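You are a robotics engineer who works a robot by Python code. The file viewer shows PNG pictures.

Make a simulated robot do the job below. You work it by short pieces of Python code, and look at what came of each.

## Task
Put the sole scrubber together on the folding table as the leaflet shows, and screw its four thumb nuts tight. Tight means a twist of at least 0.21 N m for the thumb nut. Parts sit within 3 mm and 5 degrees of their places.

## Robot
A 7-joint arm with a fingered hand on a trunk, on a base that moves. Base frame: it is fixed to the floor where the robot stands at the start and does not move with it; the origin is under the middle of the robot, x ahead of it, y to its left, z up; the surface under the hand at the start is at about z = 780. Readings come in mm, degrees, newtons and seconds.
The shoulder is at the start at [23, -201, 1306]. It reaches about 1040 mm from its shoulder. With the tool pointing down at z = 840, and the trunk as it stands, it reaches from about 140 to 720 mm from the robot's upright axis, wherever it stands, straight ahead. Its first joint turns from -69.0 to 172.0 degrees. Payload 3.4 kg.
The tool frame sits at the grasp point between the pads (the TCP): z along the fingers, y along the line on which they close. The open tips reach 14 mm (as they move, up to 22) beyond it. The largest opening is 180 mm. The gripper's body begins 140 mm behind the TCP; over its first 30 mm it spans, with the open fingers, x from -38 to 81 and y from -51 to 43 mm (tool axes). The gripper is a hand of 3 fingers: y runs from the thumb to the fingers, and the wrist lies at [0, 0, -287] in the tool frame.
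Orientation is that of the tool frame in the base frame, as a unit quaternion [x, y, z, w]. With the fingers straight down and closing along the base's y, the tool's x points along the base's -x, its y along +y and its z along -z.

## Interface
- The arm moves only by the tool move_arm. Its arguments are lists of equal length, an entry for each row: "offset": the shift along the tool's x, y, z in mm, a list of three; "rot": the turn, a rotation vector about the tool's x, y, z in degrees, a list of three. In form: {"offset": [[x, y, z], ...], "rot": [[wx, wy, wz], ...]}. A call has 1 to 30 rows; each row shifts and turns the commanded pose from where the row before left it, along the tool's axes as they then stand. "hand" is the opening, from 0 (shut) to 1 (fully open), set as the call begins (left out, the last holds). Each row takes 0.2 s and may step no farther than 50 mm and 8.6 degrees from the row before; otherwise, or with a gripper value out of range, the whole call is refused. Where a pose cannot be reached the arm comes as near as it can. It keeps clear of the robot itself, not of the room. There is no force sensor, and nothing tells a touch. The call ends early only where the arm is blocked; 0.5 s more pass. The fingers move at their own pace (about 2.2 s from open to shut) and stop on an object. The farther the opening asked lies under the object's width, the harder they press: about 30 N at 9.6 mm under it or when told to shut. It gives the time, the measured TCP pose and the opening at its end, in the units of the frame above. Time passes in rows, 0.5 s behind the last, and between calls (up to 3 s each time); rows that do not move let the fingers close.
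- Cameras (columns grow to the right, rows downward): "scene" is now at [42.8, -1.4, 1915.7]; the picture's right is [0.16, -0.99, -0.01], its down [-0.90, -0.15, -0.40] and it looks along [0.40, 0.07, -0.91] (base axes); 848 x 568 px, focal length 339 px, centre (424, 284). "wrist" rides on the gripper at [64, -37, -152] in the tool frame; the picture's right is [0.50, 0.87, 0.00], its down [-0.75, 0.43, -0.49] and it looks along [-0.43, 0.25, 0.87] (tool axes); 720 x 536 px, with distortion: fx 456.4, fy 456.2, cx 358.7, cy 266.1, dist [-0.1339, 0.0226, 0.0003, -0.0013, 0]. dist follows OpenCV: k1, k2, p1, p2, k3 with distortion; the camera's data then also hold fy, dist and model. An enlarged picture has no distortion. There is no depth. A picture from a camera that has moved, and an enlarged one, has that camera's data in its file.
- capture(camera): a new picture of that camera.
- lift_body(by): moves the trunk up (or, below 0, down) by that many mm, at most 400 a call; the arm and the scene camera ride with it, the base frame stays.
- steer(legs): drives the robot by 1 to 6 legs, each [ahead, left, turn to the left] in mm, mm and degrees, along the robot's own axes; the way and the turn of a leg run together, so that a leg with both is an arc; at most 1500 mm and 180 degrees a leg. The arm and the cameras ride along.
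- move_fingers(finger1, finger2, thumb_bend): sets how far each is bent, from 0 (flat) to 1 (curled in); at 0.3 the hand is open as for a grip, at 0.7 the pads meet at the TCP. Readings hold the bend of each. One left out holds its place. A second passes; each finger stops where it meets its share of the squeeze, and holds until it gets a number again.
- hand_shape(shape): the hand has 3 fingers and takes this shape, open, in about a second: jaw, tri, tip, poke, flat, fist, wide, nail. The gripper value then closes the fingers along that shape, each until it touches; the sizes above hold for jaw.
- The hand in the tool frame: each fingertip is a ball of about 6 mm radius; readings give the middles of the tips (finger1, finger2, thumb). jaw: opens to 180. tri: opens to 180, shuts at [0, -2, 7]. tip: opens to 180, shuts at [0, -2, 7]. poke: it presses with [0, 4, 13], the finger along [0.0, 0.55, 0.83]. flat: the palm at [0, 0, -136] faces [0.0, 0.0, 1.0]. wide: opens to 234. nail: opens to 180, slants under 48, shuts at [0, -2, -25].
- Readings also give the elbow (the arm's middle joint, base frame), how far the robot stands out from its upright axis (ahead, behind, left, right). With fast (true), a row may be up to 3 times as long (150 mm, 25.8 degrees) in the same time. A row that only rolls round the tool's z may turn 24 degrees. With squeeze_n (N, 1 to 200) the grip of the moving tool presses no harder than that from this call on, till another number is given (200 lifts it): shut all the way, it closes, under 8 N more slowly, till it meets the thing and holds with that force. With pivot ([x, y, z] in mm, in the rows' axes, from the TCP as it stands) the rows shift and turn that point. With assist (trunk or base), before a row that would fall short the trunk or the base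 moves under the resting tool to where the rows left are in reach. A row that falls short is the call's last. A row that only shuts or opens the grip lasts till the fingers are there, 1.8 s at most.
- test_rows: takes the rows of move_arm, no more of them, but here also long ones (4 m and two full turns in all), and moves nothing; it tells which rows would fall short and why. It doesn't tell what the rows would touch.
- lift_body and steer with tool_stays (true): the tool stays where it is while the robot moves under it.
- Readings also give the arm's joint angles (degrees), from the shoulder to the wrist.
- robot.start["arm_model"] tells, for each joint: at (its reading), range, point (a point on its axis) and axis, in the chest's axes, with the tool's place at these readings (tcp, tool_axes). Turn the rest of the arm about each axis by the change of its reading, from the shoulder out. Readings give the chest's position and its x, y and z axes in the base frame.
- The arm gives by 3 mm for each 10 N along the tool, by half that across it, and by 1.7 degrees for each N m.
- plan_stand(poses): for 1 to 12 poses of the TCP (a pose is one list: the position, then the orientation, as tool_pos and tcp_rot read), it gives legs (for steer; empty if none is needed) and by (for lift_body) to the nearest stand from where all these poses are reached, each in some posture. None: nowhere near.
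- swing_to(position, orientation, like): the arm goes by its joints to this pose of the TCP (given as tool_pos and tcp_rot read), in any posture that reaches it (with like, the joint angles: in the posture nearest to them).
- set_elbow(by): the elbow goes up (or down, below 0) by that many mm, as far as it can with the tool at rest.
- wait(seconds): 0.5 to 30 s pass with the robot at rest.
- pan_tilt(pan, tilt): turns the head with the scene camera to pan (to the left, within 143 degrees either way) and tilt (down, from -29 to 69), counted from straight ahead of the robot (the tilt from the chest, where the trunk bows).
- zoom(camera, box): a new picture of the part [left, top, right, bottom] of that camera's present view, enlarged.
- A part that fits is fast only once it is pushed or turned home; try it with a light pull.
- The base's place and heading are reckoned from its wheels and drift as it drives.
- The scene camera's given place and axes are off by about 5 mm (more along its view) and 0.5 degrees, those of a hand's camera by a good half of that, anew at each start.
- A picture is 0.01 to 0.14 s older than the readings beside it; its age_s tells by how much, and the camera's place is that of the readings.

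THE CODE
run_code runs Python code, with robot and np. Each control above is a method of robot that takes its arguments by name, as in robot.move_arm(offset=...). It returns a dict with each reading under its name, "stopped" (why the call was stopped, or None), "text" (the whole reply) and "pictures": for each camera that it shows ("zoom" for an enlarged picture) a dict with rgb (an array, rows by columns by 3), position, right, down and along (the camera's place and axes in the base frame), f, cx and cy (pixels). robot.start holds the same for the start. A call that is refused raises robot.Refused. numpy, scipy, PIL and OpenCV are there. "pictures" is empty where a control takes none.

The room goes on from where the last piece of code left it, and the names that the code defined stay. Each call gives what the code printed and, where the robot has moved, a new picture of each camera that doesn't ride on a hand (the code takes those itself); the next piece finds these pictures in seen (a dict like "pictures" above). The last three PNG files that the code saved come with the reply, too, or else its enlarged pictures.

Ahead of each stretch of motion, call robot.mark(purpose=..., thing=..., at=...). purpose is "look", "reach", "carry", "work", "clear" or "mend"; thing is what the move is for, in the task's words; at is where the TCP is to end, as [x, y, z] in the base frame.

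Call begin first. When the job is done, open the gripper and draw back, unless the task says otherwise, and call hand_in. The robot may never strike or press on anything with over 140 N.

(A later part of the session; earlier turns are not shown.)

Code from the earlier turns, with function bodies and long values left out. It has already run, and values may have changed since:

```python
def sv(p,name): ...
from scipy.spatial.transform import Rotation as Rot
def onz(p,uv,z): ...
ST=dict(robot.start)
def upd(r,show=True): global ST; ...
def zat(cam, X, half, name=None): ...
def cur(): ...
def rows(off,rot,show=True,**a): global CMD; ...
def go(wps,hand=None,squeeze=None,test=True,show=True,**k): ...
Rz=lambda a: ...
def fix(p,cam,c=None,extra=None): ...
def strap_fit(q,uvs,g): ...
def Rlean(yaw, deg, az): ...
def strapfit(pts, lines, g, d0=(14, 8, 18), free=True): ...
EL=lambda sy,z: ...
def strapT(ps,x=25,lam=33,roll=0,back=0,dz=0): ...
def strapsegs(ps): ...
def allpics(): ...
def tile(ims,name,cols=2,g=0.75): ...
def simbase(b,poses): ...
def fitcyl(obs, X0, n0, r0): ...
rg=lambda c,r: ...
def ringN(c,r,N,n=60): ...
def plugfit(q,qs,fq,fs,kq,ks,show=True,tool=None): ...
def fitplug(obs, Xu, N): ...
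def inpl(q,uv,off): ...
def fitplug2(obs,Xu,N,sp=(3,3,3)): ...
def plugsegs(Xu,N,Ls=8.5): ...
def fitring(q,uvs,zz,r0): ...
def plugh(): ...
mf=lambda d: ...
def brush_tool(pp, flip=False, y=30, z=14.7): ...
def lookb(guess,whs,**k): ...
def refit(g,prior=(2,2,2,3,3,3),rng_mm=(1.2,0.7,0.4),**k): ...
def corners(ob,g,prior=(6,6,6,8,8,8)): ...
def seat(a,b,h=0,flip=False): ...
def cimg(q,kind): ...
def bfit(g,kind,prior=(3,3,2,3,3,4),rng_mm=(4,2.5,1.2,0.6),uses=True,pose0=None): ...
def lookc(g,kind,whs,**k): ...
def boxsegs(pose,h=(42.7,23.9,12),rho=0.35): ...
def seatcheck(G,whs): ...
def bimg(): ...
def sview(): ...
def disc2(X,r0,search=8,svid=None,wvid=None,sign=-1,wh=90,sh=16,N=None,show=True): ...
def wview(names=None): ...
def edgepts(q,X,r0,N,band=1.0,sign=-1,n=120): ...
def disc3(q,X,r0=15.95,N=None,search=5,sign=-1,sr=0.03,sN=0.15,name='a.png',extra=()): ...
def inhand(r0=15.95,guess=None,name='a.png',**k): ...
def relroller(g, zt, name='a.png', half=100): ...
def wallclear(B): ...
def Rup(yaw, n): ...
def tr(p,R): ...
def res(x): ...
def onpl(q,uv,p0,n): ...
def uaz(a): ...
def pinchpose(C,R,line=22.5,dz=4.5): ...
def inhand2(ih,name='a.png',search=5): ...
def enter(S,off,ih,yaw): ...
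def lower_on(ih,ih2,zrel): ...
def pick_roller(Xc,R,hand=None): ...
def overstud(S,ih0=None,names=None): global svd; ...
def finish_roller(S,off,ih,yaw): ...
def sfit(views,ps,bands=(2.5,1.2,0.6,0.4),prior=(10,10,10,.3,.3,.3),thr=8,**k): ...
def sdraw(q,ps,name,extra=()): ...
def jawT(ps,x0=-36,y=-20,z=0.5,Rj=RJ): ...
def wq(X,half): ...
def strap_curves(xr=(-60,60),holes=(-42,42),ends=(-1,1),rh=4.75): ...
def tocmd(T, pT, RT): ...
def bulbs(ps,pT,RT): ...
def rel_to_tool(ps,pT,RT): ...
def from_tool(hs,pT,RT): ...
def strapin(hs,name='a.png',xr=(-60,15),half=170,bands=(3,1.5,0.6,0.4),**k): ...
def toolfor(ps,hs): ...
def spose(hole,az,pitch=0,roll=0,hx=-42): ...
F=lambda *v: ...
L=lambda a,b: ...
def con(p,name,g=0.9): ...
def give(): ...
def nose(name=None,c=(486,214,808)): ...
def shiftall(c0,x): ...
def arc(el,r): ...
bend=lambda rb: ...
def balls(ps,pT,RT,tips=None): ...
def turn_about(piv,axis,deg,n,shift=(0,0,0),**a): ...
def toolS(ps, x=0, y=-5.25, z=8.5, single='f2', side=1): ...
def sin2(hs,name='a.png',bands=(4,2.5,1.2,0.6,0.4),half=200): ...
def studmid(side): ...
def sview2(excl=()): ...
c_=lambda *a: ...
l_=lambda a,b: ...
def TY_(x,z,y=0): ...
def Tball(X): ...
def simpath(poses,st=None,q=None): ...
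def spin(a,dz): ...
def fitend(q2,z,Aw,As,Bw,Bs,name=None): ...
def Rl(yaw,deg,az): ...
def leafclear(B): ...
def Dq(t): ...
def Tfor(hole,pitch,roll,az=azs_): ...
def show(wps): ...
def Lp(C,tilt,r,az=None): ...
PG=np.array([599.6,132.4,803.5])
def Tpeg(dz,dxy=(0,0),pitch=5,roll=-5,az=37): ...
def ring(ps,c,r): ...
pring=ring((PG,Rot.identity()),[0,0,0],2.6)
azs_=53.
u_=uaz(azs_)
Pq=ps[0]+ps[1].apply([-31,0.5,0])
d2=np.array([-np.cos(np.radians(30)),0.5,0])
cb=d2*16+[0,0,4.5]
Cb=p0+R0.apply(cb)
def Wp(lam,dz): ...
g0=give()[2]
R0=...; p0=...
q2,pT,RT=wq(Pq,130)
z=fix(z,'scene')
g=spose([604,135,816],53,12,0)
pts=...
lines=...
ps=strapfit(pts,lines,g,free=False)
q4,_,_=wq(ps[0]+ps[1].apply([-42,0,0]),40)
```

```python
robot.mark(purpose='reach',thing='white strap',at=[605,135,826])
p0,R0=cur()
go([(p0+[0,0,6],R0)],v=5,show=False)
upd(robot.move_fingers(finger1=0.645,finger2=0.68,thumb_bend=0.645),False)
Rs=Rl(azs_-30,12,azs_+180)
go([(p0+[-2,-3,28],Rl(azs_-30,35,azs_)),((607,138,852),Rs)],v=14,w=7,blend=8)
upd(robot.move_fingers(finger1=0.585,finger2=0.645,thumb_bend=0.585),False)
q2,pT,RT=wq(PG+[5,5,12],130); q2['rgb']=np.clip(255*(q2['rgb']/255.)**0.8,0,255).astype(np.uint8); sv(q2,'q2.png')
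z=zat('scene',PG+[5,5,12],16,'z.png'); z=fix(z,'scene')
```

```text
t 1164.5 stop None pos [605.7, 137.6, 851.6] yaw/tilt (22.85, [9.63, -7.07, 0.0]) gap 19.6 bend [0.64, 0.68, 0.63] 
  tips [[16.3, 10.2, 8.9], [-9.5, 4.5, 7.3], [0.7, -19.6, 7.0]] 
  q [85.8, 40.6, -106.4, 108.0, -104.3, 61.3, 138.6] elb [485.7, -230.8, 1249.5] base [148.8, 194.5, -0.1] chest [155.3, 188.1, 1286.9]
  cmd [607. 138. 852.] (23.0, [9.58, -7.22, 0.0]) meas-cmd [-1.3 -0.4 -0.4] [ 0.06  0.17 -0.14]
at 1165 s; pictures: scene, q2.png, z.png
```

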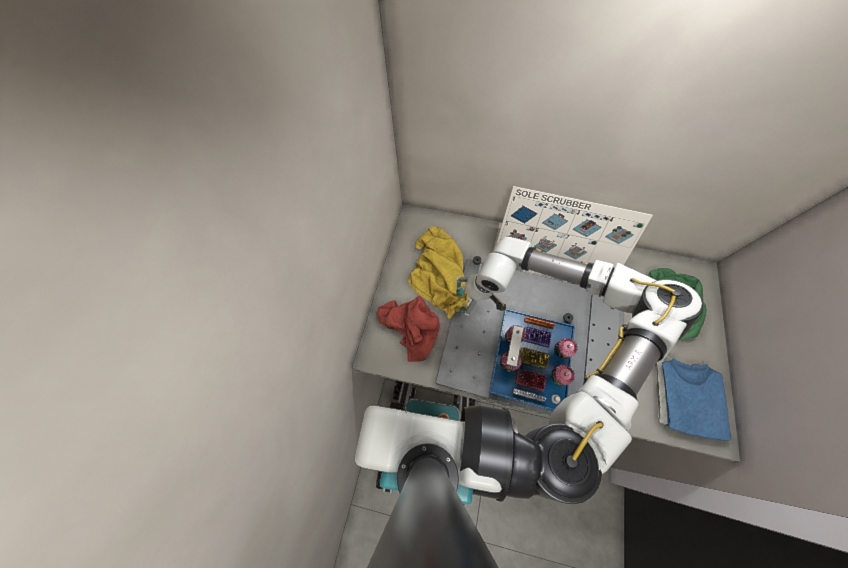

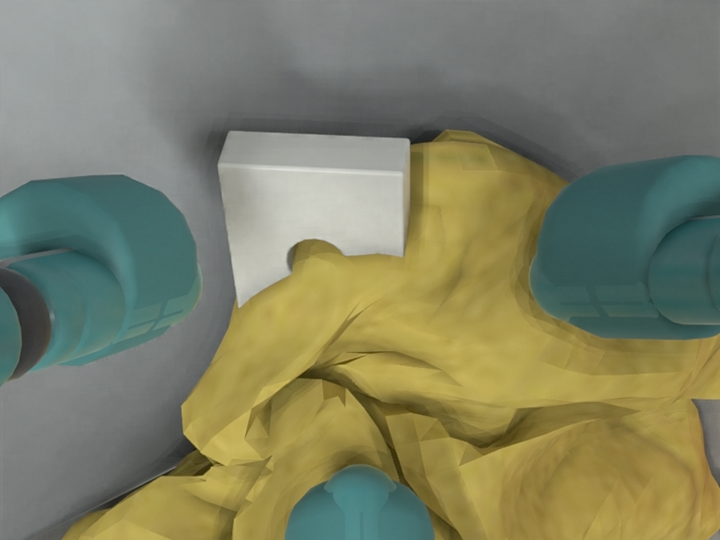

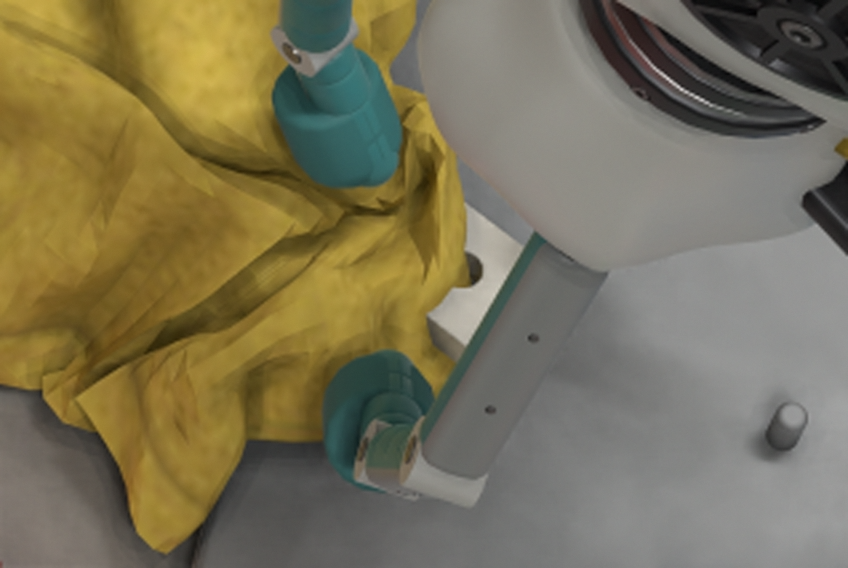

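```python
g=spose([606,133,818],53,10,5)
pts=[(q2,c_(-60,-14,0),(218,165),1),(q2,c_(-60,14,0),(405,172),1),(q2,c_(-60,-14,-8),(229,131),1.5),(q2,c_(-60,14,-8),(410,139),1.5),(z,c_(-42,0,0),(463,270),3)]
lines=[(q2,l_((-60,-14,0),(-30,-14,0)),(240,306),1),(q2,l_((-60,14,0),(-30,14,0)),(403,256),1),(z,l_((-60,-14,0),(-30,-14,0)),(467,203),2),(z,l_((-60,-14,0),(-30,-14,0)),(523,244),2),
       (z,l_((-60,14,0),(-30,14,0)),(428,315),2),(z,l_((-60,14,0),(-30,14,0)),(466,347),2),(z,l_((-60,14,-8),(-30,14,-8)),(430,338),3)]
ps=strapfit(pts,lines,g,free=False)
e=ps[1].as_euler('ZYX',degrees=True); print(ps[0],e,ps[0]+ps[1].apply([-42,0,0]),pT)
azs_=e[0]; u_=uaz(azs_)
Rs=Rot.from_rotvec(np.radians(e[2])*u_)*Rl(azs_-30,22-e[1],azs_+180)
Pp=ps[0]+ps[1].apply([-50.5,0,-3.5]); Ts=Pp-Rs.apply(-d2*11+[0,0,7])+(CMD[0]-pT)*0.7; print(Ts)
go([(Ts+[0,0,13],Rs),(Ts,Rs)],v=8,blend=5,squeeze=22); print(give())
q2,pT,RT=wq(Pp,130); sdraw(q2,ps,'a.png'); balls(ps,pT,RT)
z=zat('scene',Pp,16,'z.png'); z=fix(z,'scene')
```

```text
res [-2.2 -1.1 -0.3  0.1 -0.9  1.3  1.1  0.8  0.1  0.9 -1.3  3.7  0.9  1.2  1.  -0.2  1.3  0.   0.   0. ] d [14.  8. 18.]
[629.77 164.42 813.92] [56.53  8.09 10.56] [606.83 129.74 819.83] [605.   137.97 851.32]
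[609.19 129.24 827.38]
t 1167.0 stop None pos [609.0, 129.1, 826.5] yaw/tilt (25.01, [17.36, 0.9, 0.0]) gap 43.3 bend [0.58, 0.64, 0.58] 
  tips [[28.6, 16.9, 7.5], [-16.9, 10.5, 7.1], [-0.1, -32.4, 6.7]] 
  q [79.6, 44.8, -104.6, 99.4, -90.8, 55.4, 117.8] elb [461.4, -255.7, 1223.1] base [148.8, 194.5, -0.1] chest [155.4, 187.9, 1286.9]
  cmd [609.19 129.24 827.38] (25.23, [17.37, 0.92, 0.0]) meas-cmd [-0.19 -0.14 -0.88] [-0.02  0.05 -0.22]
[-0.19 -0.14 -0.88]
f1 strap frame [-54.7  27.9  -5.5] z 821.3
f2 strap frame [-20.7   0.4   8.5] z 825.1
th strap frame [-53.6 -29.1  -4.6] z 811.7
at 1167 s; pictures: scene, a.png, z.png
```

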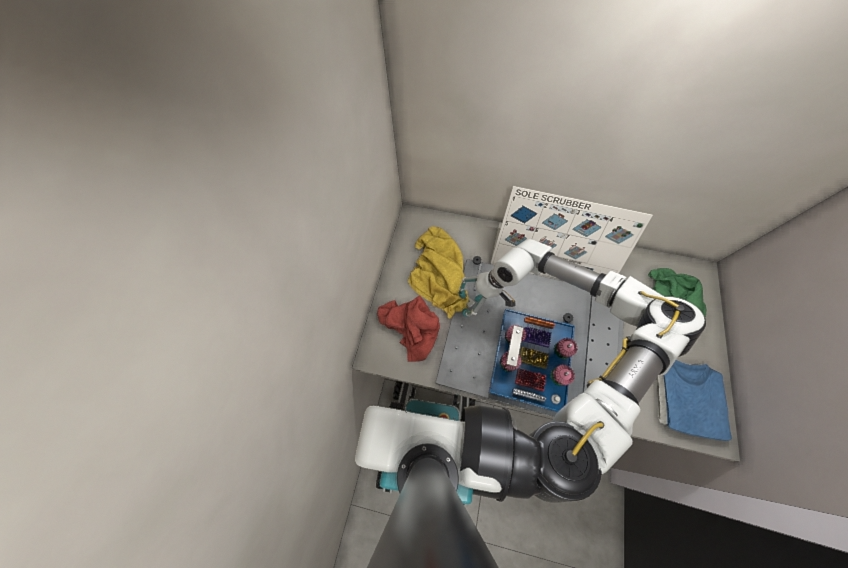

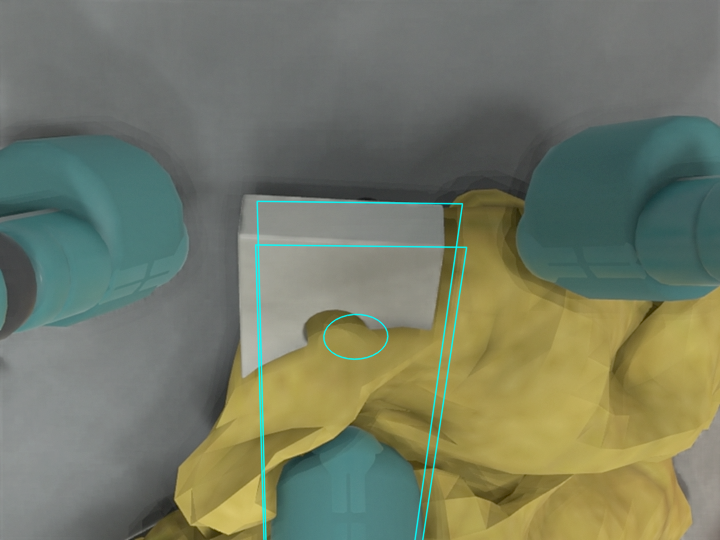

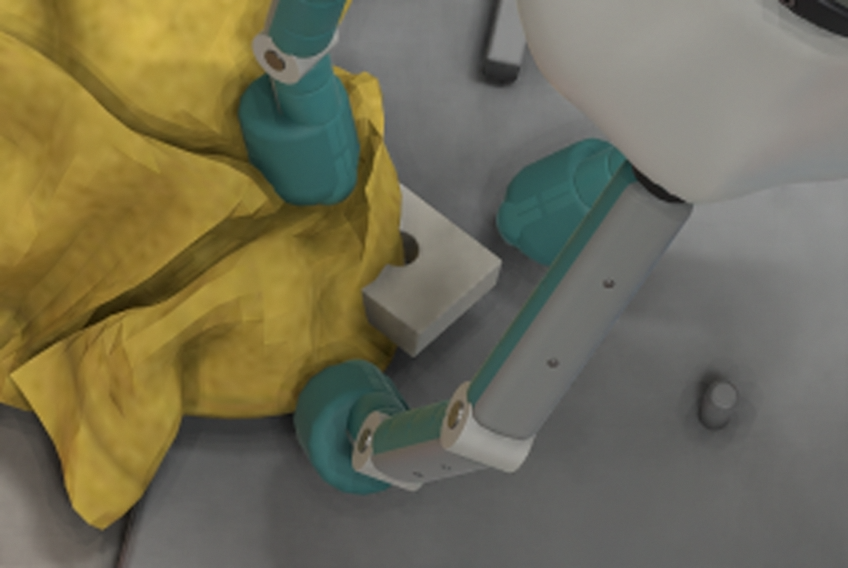

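```python
pts=[(q2,c_(-60,-14,0),(238,236),1),(q2,c_(-60,14,0),(443,243),1),(q2,c_(-60,-14,-8),(243,195),1.5),(q2,c_(-60,14,-8),(441,204),1.5),
     (z,c_(-60,-14,0),(501,261),2),(z,c_(-60,14,0),(415,329),2),(z,c_(-60,14,-8),(413,356),2)]
lines=[(q2,l_((-60,-14,0),(-30,-14,0)),(243,377),1),(q2,l_((-60,14,0),(-30,14,0)),(432,329),1),(z,l_((-60,-14,0),(-30,-14,0)),(401,184),2),(z,l_((-60,14,0),(-30,14,0)),(363,288),2)]
ps=strapfit(pts,lines,ps,free=False)
e=ps[1].as_euler('ZYX',degrees=True); print(ps[0],e,ps[0]+ps[1].apply([-42,0,0]),pT); balls(ps,pT,RT)
Rs=Rot.from_rotvec(np.radians(e[2])*u_)*Rl(azs_-30,max(14,24-e[1]),azs_+180)
Pp=ps[0]+ps[1].apply([-51.5,0,-3.0]); Ts=Pp-Rs.apply(-d2*11+[0,0,7])+(CMD[0]-pT)*0.7; print(Ts,Ts-CMD[0])
if np.linalg.norm(Ts-CMD[0])<8:
    go([(Ts,Rs)],v=4,w=4)
    upd(robot.move_fingers(finger1=0.66,thumb_bend=0.66))
q2,pT,RT=wq(Pp,130); sdraw(q2,ps,'a.png'); balls(ps,pT,RT)
z=zat('scene',Pp,16,'z.png'); z=fix(z,'scene')
```

```text
res [-1.2 -0.8  0.9  0.4 -1.3  0.6  0.9 -0.1 -0.6 -1.8  0.8  2.3 -0.6 -0.3 -0.3  0.1  0.3  2.2  0.   0.   0. ] d [14.  8. 18.]
[632.29 164.65 809.1 ] [56.58  9.19 12.77] [609.45 130.04 815.81] [609.29 129.66 827.07]
f1 strap frame [-57.   30.4  -3.6] z 821.3
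f2 strap frame [-23.1   3.6  12. ] z 825.1
th strap frame [-55.7 -26.5  -0.5] z 811.7
[610.05 128.11 823.99] [ 0.86 -1.13 -3.39]
t 1168.0 stop None pos [610.0, 128.3, 822.7] yaw/tilt (24.72, [19.45, 2.14, 0.0]) gap 43.3 bend [0.58, 0.64, 0.58] 
  tips [[28.6, 16.9, 7.5], [-16.9, 10.5, 7.1], [-0.1, -32.4, 6.7]] 
  q [78.1, 45.5, -103.9, 97.6, -87.7, 54.6, 113.9] elb [457.8, -257.8, 1218.9] base [148.8, 194.5, -0.1] chest [155.3, 187.8, 1286.9]
  cmd [610.05 128.11 823.99] (24.86, [19.33, 2.18, 0.0]) meas-cmd [-0.05  0.19 -1.29] [ 0.11  0.01 -0.14]
t 1169.5 stop None pos [608.7, 128.0, 821.6] yaw/tilt (24.74, [19.6, 2.06, 0.0]) gap 20.0 bend [0.62, 0.64, 0.66] 
  tips [[21.7, 13.0, 8.7], [-18.4, 10.3, 7.2], [-0.2, -16.2, 8.6]] 
  q [78.0, 45.5, -103.9, 97.7, -87.7, 54.5, 114.0] elb [456.3, -257.6, 1214.7] base [148.8, 194.5, -0.1] chest [155.3, 187.7, 1286.9]
f1 strap frame [-52.4  22.9  -6.7] z 816.0
f2 strap frame [-21.8   1.5   8.3] z 820.9
th strap frame [-47.3 -13.2  -4.7] z 809.2
at 1171 s; pictures: scene, a.png, z.png
```

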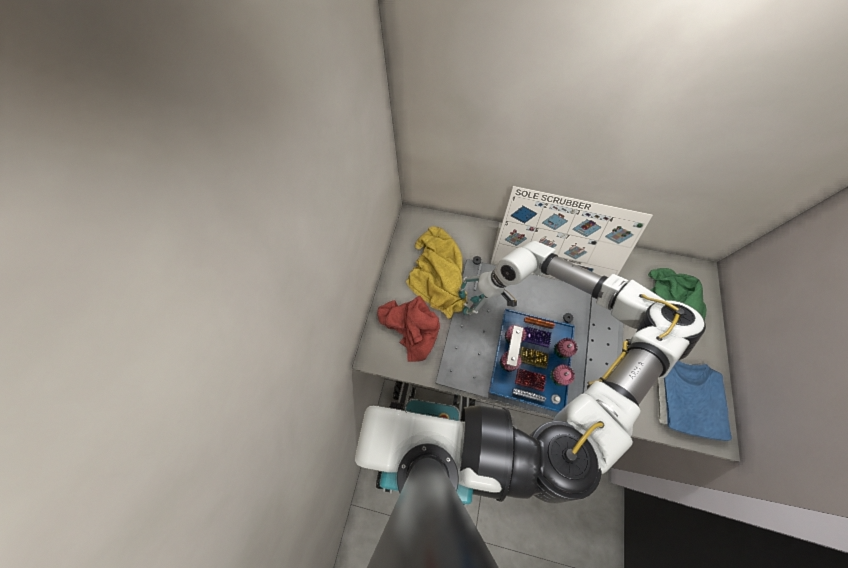

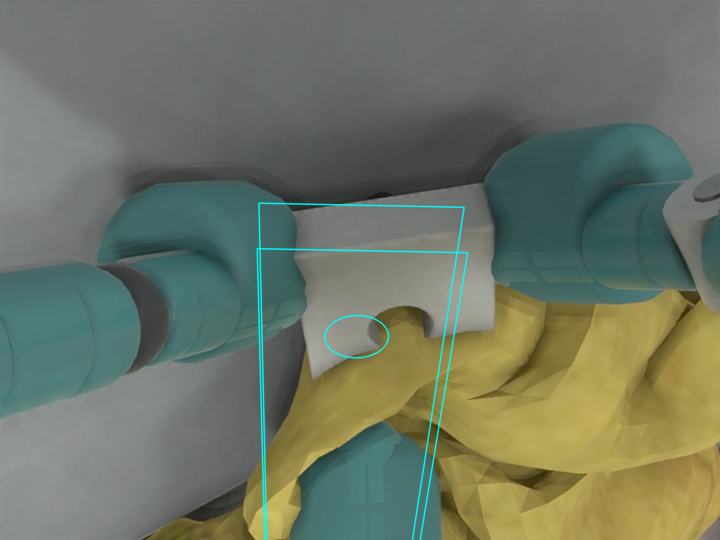

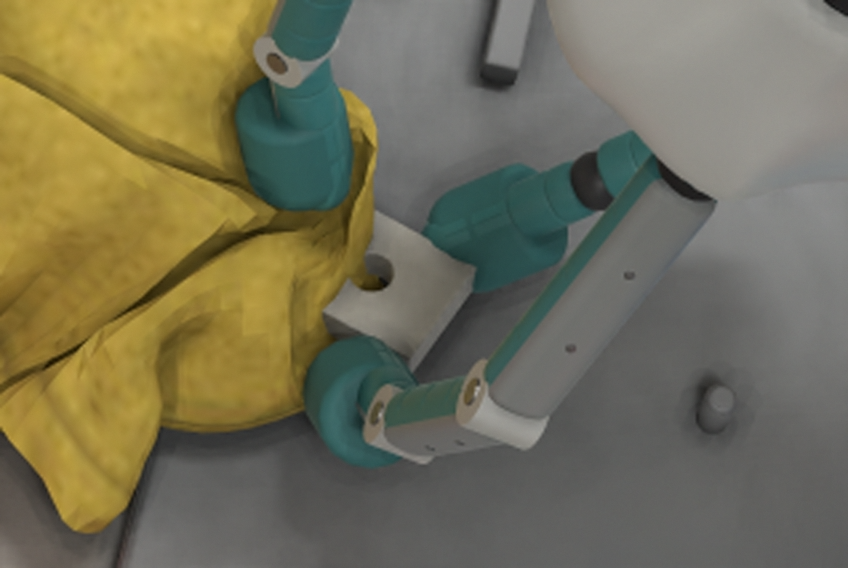

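```python
robot.mark(purpose='work',thing='yellow shirt off the white strap',at=CMD[0].round().tolist())
upd(robot.move_fingers(finger2=0.52))
q2,pT,RT=wq(Pp+u_*18,130); q2['rgb']=np.clip(255*(q2['rgb']/255.)**0.8,0,255).astype(np.uint8); sv(q2,'q2.png')
z=zat('scene',Pp+u_*15,14,'z.png'); z=fix(z,'scene')
```

```text
t 1171.7 stop None pos [608.7, 127.8, 821.4] yaw/tilt (24.72, [19.45, 2.14, 0.0]) gap 20.3 bend [0.61, 0.52, 0.65] 
  tips [[22.1, 11.5, 8.0], [-40.1, 22.3, 6.9], [0.2, -16.3, 7.3]] 
  q [78.0, 45.5, -103.9, 97.6, -87.7, 54.6, 113.9] elb [456.3, -257.6, 1214.7] base [148.8, 194.5, -0.1] chest [155.4, 187.8, 1286.9]
at 1173 s; pictures: scene, q2.png, z.png
```

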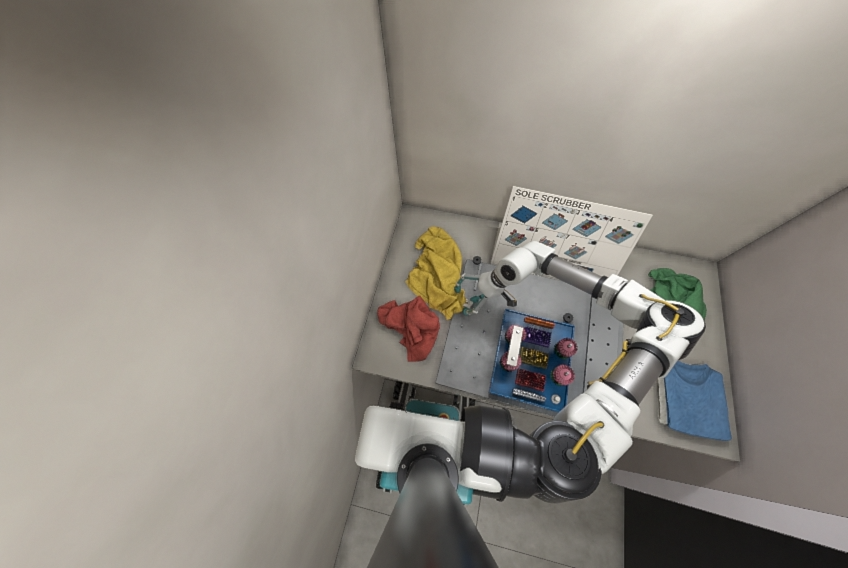

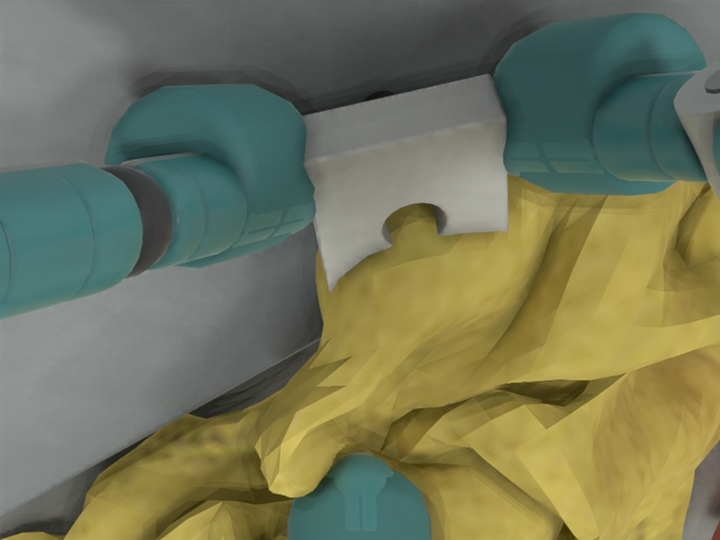

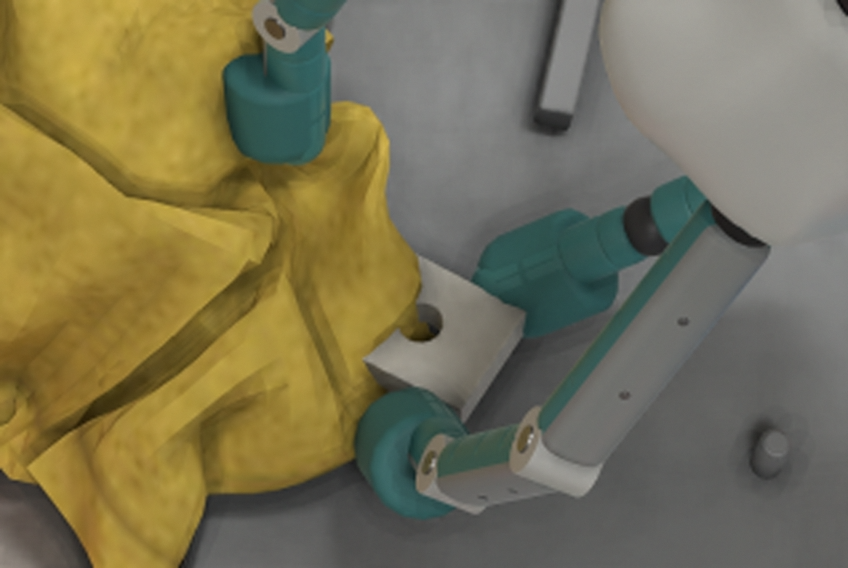

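```python
p0,R0=cur()
robot.mark(purpose='work',thing='white strap out of the yellow shirt',at=(p0+12*u_+[0,0,80]).round().tolist())
upd(robot.move_fingers(finger2=0.40),False)
go([(p0+[0,0,25],R0),(p0+12*u_+[0,0,80],Rot.from_rotvec(np.radians(-10)*uaz(azs_+90))*R0)],v=12,blend=10)
Pc=CMD[0]+CMD[1].apply(d2*10+[0,0,10])
q2,pT,RT=wq(Pc,130); q2['rgb']=np.clip(255*(q2['rgb']/255.)**0.8,0,255).astype(np.uint8); sv(q2,'q2.png')
z=zat('scene',Pc,22,'z.png'); z=fix(z,'scene')
```

```text
t 1176.8 stop None pos [615.1, 138.4, 903.5] yaw/tilt (25.72, [27.87, -3.01, 0.0]) gap 20.9 bend [0.61, 0.4, 0.67] 
  tips [[21.5, 15.0, 9.6], [-64.4, 36.8, 8.4], [0.1, -13.3, 6.7]] 
  q [81.0, 52.9, -99.6, 105.9, -84.5, 51.2, 111.8] elb [427.0, -294.0, 1241.1] base [148.8, 194.5, -0.1] chest [155.5, 188.6, 1289.4]
  cmd [616.67 138.12 903.99] (25.98, [27.68, -3.04, 0.0]) meas-cmd [-1.57  0.28 -0.49] [ 0.2   0.14 -0.21]
at 1177 s; pictures: scene, q2.png, z.png
```

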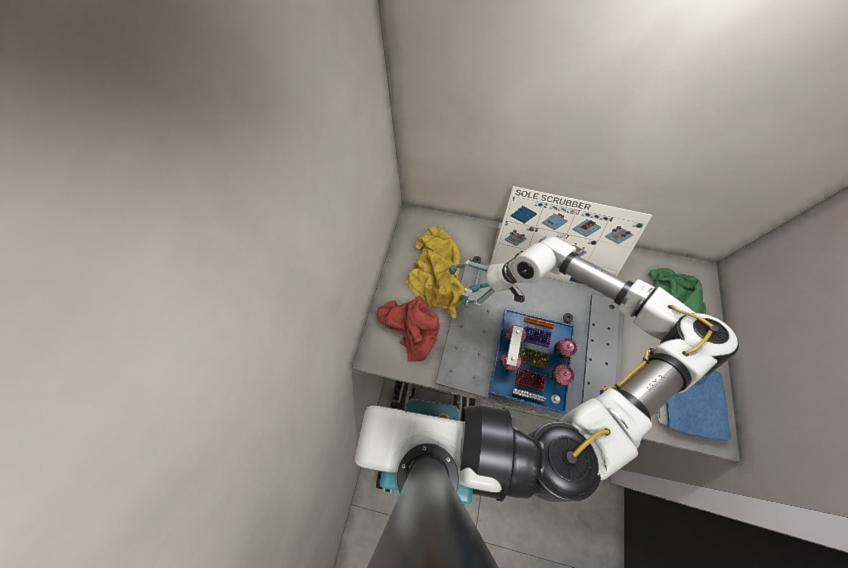

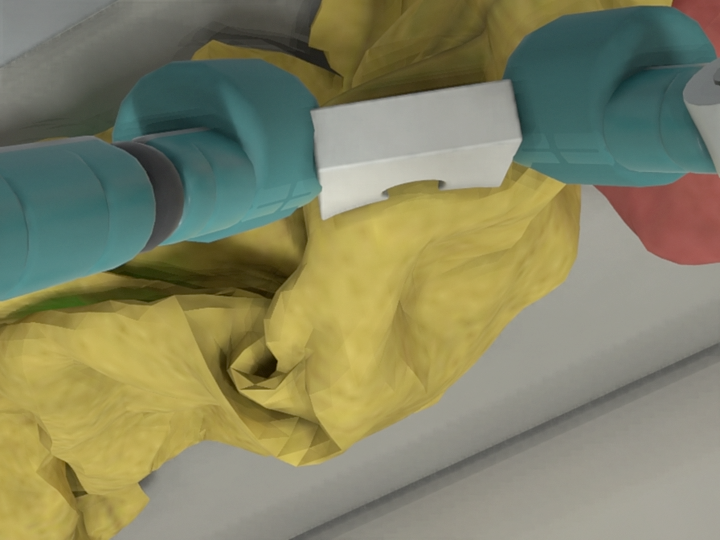

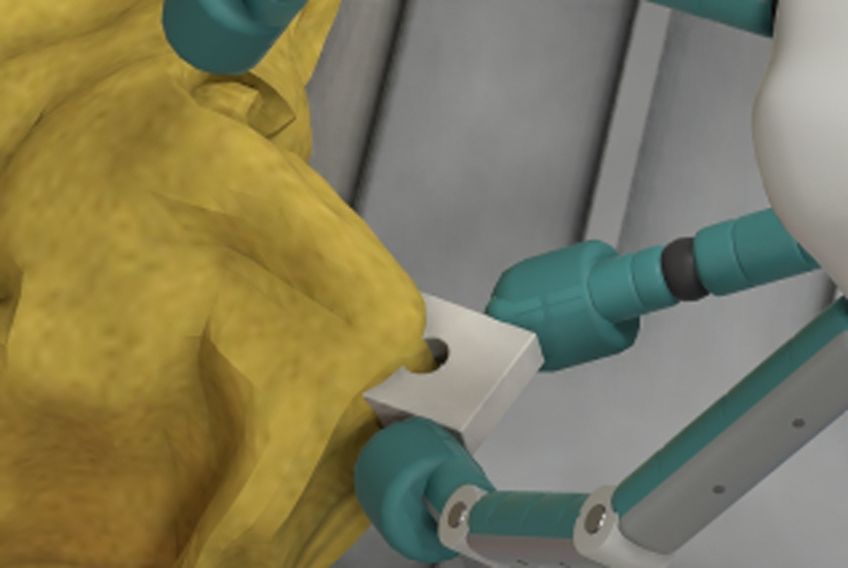

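```python
p0,R0=cur()
Rn=Rl(azs_-30,18,azs_+180)
hole_t=-d2*11+[0,0,7]+Rn.inv().apply(u_*8)   # rough place of the hole in the tool frame
Tn=PG+[0,0,9]+u_*24-Rn.apply(hole_t); print(Tn)
robot.mark(purpose='carry',thing='white strap to a peg of the mat',at=(Tn-u_*24).round().tolist())
go([(Tn+[0,0,8]+u_*4,Rn),(Tn,Rn),(Tn-u_*14,Rn)],v=12,blend=4)
q2,pT,RT=wq(PG+u_*8+[0,0,8],110); q2['rgb']=np.clip(255*(q2['rgb']/255.)**0.8,0,255).astype(np.uint8); sdraw(q2,(PG+[0,0,-500],Rz(0)),'a.png',extra=[pring])
z=zat('scene',PG+u_*8+[0,0,8],12,'z.png'); z=fix(z,'scene'); sdraw(z,(PG+[0,500,0],Rz(0)),'b.png',extra=[pring])
```

```text
[613.   152.67 822.56]
t 1179.6 stop None pos [605.1, 141.3, 821.5] yaw/tilt (26.47, [14.91, -10.09, 0.0]) gap 20.9 bend [0.6, 0.4, 0.67] 
  tips [[21.5, 15.0, 9.6], [-64.4, 36.8, 8.4], [0.6, -12.1, 7.1]] 
  q [81.7, 43.6, -107.3, 109.0, -110.3, 52.8, 135.5] elb [468.2, -250.7, 1230.7] base [148.8, 194.5, -0.1] chest [155.1, 188.9, 1288.6]
  cmd [605.28 140.99 822.56] (26.53, [15.01, -9.93, 0.0]) meas-cmd [-0.18  0.31 -1.06] [-0.09 -0.15 -0.09]
at 1181 s; pictures: scene, a.png, z.png, b.png
```

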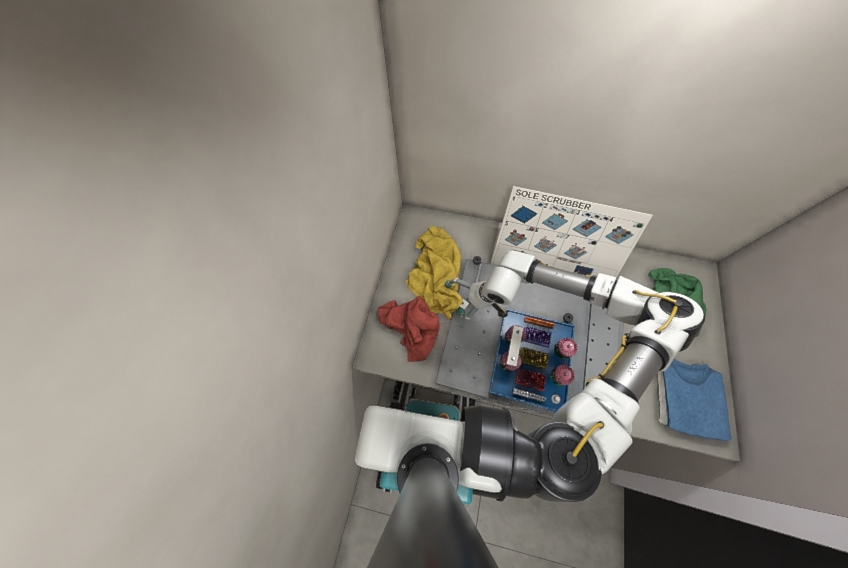

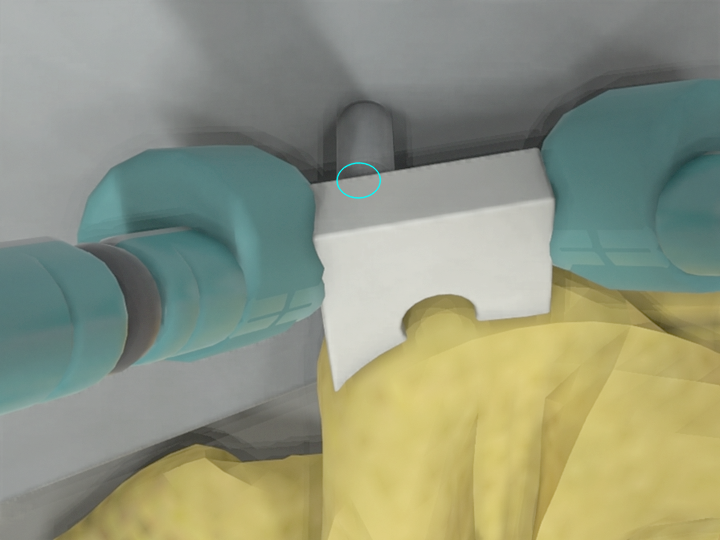

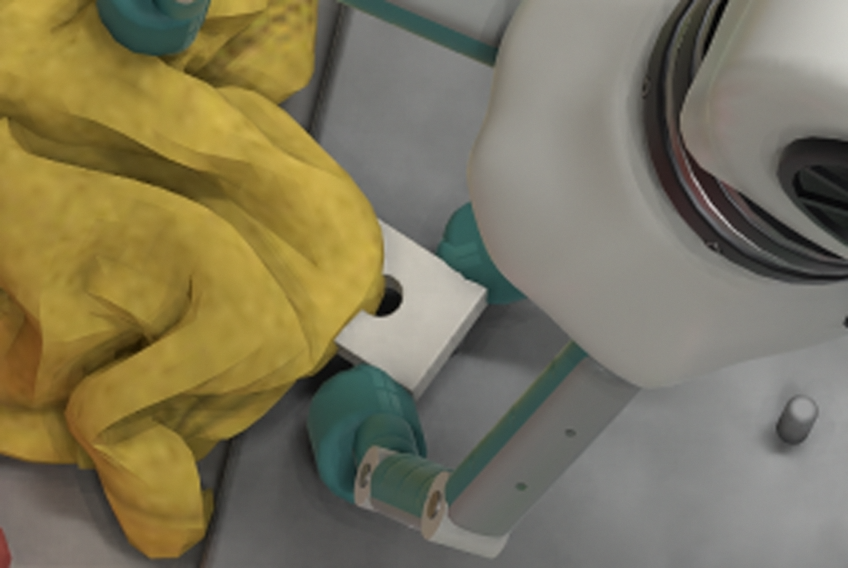

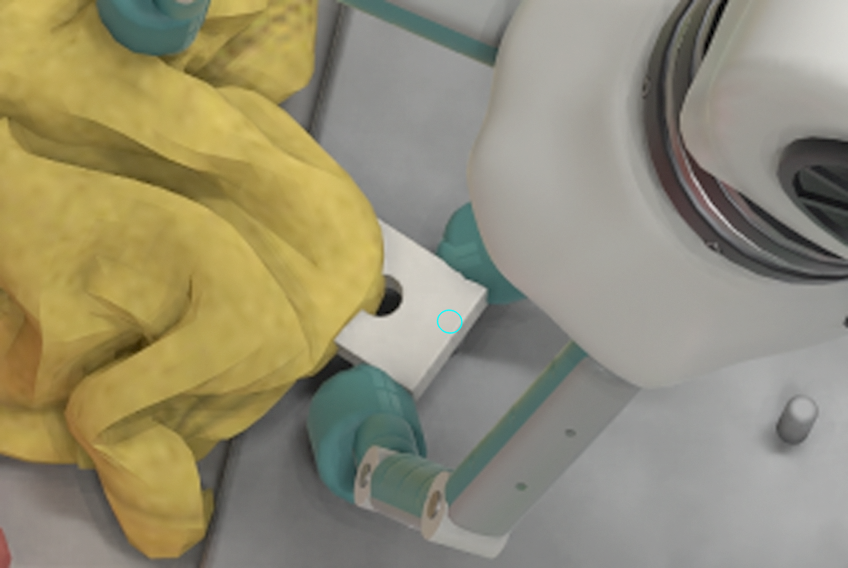

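```python
g=spose([602,143,814],66,3,0)
pts=[(q2,c_(-60,-14,0),(314,238),1),(q2,c_(-60,14,0),(555,198),1),(q2,c_(-60,-14,-8),(311,185),2),(q2,c_(-60,14,-8),(540,149),1.5),
     (z,c_(-60,-14,0),(486,288),2),(z,c_(-60,14,0),(414,390),2),(z,c_(-42,0,0),(381,296),2)]
lines=[(q2,l_((-60,-14,0),(-30,-14,0)),(335,391),1),(q2,l_((-60,14,0),(-30,14,0)),(550,312),1),(z,l_((-60,-14,0),(-30,-14,0)),(379,219),2),(z,l_((-60,14,0),(-30,14,0)),(335,341),2)]
ps=strapfit(pts,lines,g,free=False)
e=ps[1].as_euler('ZYX',degrees=True); Hb=ps[0]+ps[1].apply([-42,0,-8]); print(ps[0],e,Hb,pT); balls(ps,pT,RT)
hs3=rel_to_tool(ps,pT,RT)
PGw=onz(q2,(365,180),803.5); print(PGw,onz(z,(800,409),803.5)+[82.9,68.4,0])
dl=np.r_[(PG+PGw)[:2]/2-Hb[:2],PG[2]+1.5-Hb[2]]; print(dl)
p0,R0=cur()
go([(p0+[dl[0],dl[1],max(dl[2],0)],R0),(p0+dl,R0)],v=5,blend=0)
q2,pT,RT=wq(PG+[0,0,6],110); q2['rgb']=np.clip(255*(q2['rgb']/255.)**0.8,0,255).astype(np.uint8)
g=from_tool(hs3,pT,RT); sdraw(q2,g,'a.png',extra=[pring]); print(g[0]+g[1].apply([-42,0,-8]))
z=zat('scene',PG+[0,0,6],9,'z.png'); z=fix(z,'scene'); sdraw(z,g,'b.png',extra=[pring])
```

```text
res [-6.1 -0.1  0.7  0.1 -5.6  0.9  0.5 -0.6  0.   0.3 -1.8  1.4 -1.2  0.1 -2.5  0.7  0.9  1.4  0.   0.   0. ] d [14.  8. 18.]
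[618.51 185.12 808.25] [61.68  8.07 -6.33] [599.03 147.11 806.27] [604.19 142.41 821.35]
f1 strap frame [-49.4  17.3  -4.6] z 808.8
f2 strap frame [ 24.2 -18.1  30. ] z 836.3
th strap frame [-49.5 -17.   -4.5] z 812.6
[598.91 132.83 803.5 ] [674.95 124.77 803.5 ]
[  0.23 -14.5   -1.27]
t 1183.5 stop None pos [605.1, 125.8, 821.1] yaw/tilt (26.47, [15.11, -9.93, 0.0]) gap 20.8 bend [0.6, 0.4, 0.67] 
  tips [[22.7, 15.5, 10.0], [-64.4, 36.8, 8.4], [0.6, -12.1, 7.1]] 
  q [81.5, 45.9, -107.4, 109.4, -109.7, 52.2, 133.3] elb [459.4, -261.7, 1227.1] base [148.8, 194.5, -0.1] chest [155.0, 188.7, 1288.5]
  cmd [605.51 126.49 821.28] (26.53, [15.01, -9.93, 0.0]) meas-cmd [-0.41 -0.69 -0.18] [ 0.1   0.01 -0.05]
[599.34 131.57 805.26]
at 1185 s; pictures: scene, a.png, z.png, b.png
```

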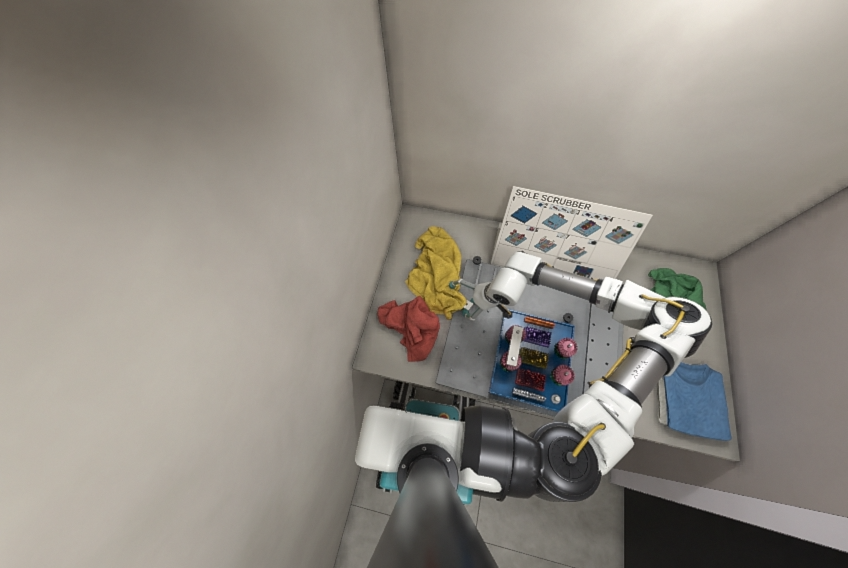

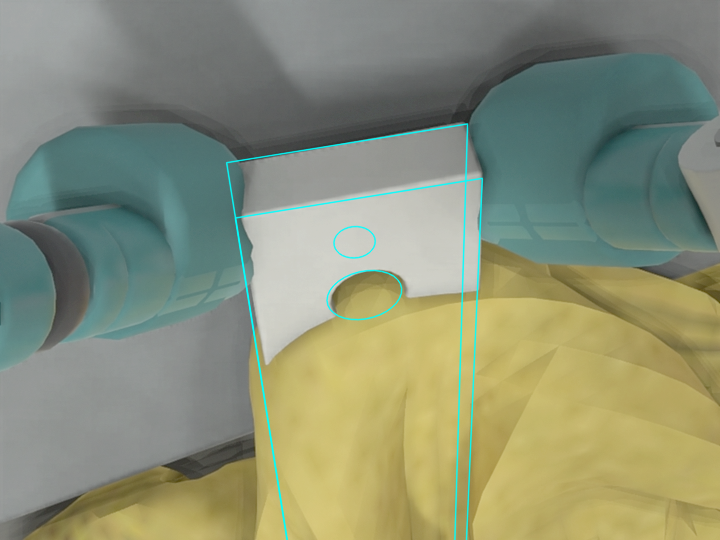

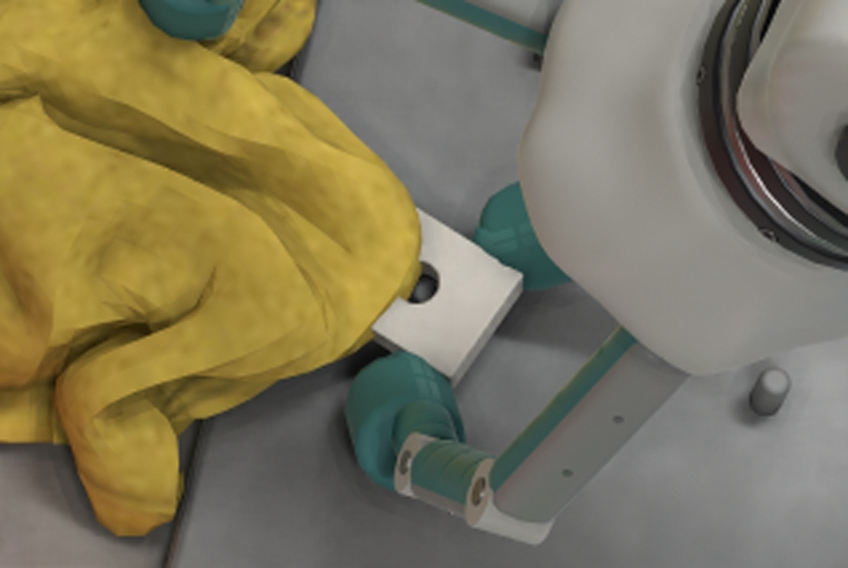

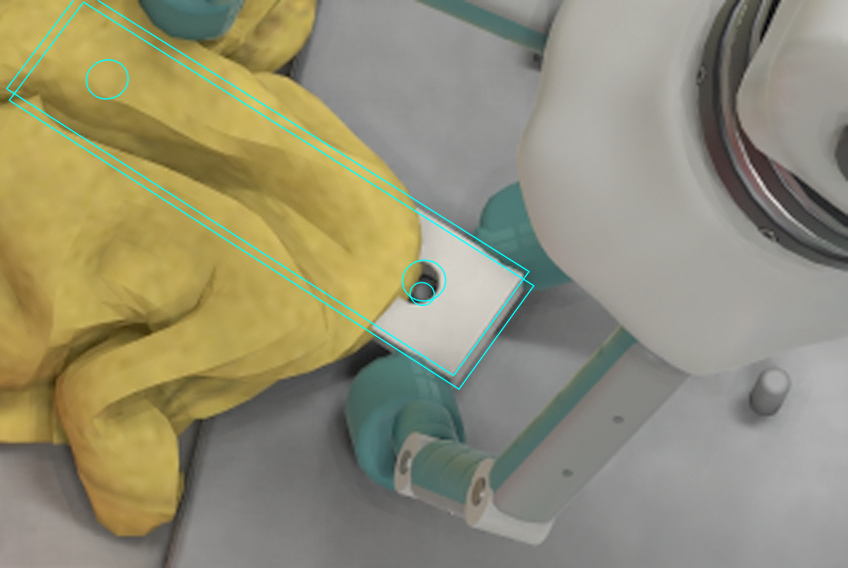

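```python
p0,R0=cur()
robot.mark(purpose='carry',thing='white strap onto the peg',at=(p0+[0,0,-12]).round().tolist())
go([(p0+[-0.3,-0.3,-12],R0)],v=3); print(give())
q2,pT,RT=wq(PG+[0,0,2],110); q2['rgb']=np.clip(255*(q2['rgb']/255.)**0.8,0,255).astype(np.uint8)
g=from_tool(hs3,pT,RT); sdraw(q2,g,'a.png',extra=[pring]); print(g[0]+g[1].apply([-42,0,-8]))
z=zat('scene',PG+[0,0,2],9,'z.png'); z=fix(z,'scene')
```

```text
t 1186.8 stop None pos [603.1, 125.5, 810.5] yaw/tilt (26.58, [14.98, -9.83, 0.0]) gap 22.0 bend [0.62, 0.4, 0.66] 
  tips [[19.4, 14.5, 8.2], [-64.4, 36.8, 8.4], [0.1, -17.4, 8.9]] 
  q [80.3, 45.6, -107.5, 108.4, -110.1, 51.6, 132.9] elb [459.9, -259.1, 1223.4] base [148.7, 194.4, -0.1] chest [154.3, 187.9, 1288.9]
  cmd [605.21 126.19 809.28] (26.53, [15.01, -9.93, 0.0]) meas-cmd [-2.11 -0.69  1.22] [-0.05  0.09  0.06]
[-2.11 -0.69  1.22]
[597.87 130.21 795.06]
at 1187 s; pictures: scene, a.png, z.png
```

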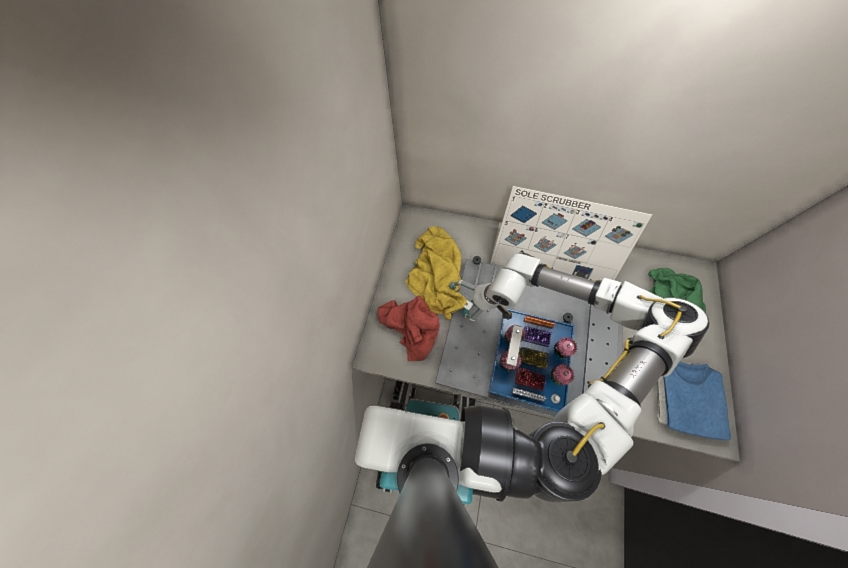

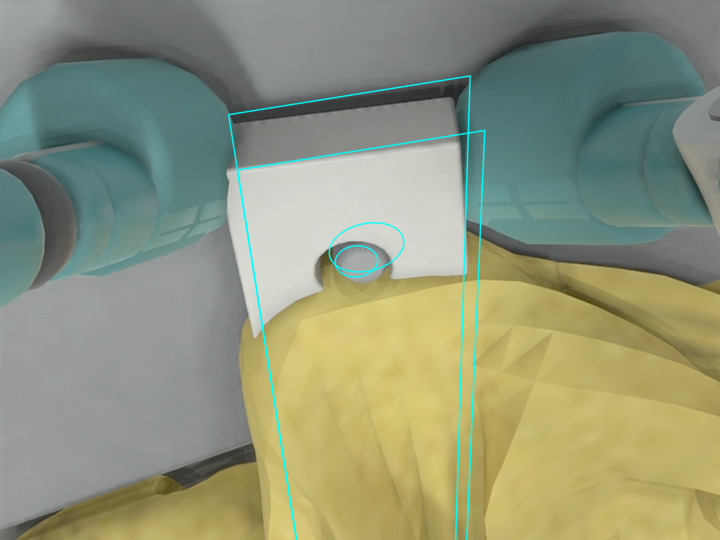

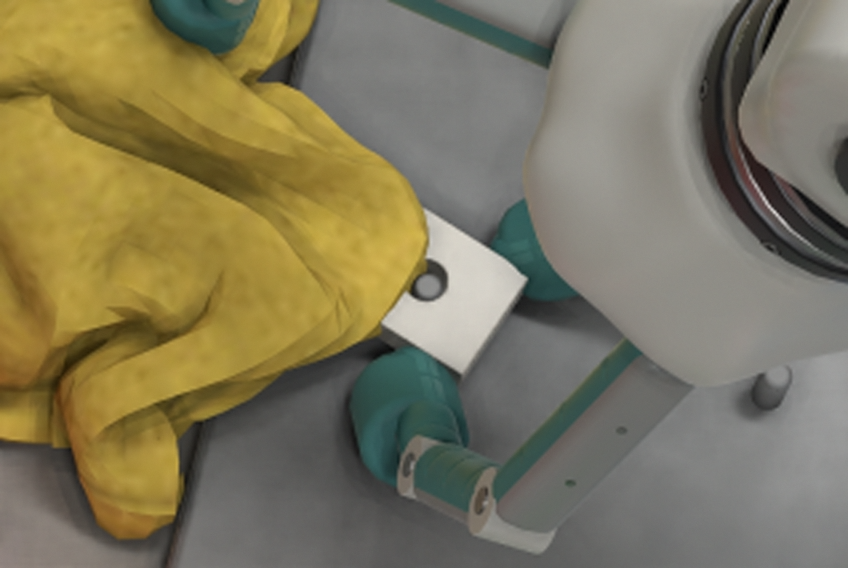

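```python
robot.mark(purpose='reach',thing='fold of the yellow shirt on the white strap',at=[605,145,845])
upd(robot.move_fingers(finger1=0.585,thumb_bend=0.60),False)
p0,R0=cur(); azs_=62.; u_=uaz(azs_)
C0=PG-u_*13+[0,0,12+4]
go([(p0+[0,0,24],R0),Lp(C0+[0,0,26],15,32)],v=14,blend=8,hand=0.3)
q2,pT,RT=wq(PG+u_*15+[0,0,2],150); q2['rgb']=np.clip(255*(q2['rgb']/255.)**0.8,0,255).astype(np.uint8); sv(q2,'q2.png')
z=zat('scene',PG+u_*15+[0,0,2],14,'z.png'); z=fix(z,'scene')
```

```text
t 1191.9 stop None pos [610.7, 153.6, 859.4] yaw/tilt (91.96, [13.53, -7.16, 0.0]) gap 54.0 bend [0.58, 0.58, 0.58] 
  tips [[28.8, 16.1, 6.4], [-29.1, 16.6, 8.2], [-0.1, -33.7, 6.8]] 
  q [89.9, 39.9, -111.6, 107.6, -100.5, 54.1, 68.8] elb [487.2, -229.3, 1273.1] base [148.8, 194.5, -0.1] chest [156.3, 188.3, 1290.2]
  cmd [611.09 154.01 860.2 ] (92.0, [13.24, -7.04, 0.0]) meas-cmd [-0.39 -0.41 -0.8 ] [ 0.29 -0.11 -0.03]
at 1192 s; pictures: scene, q2.png, z.png
```

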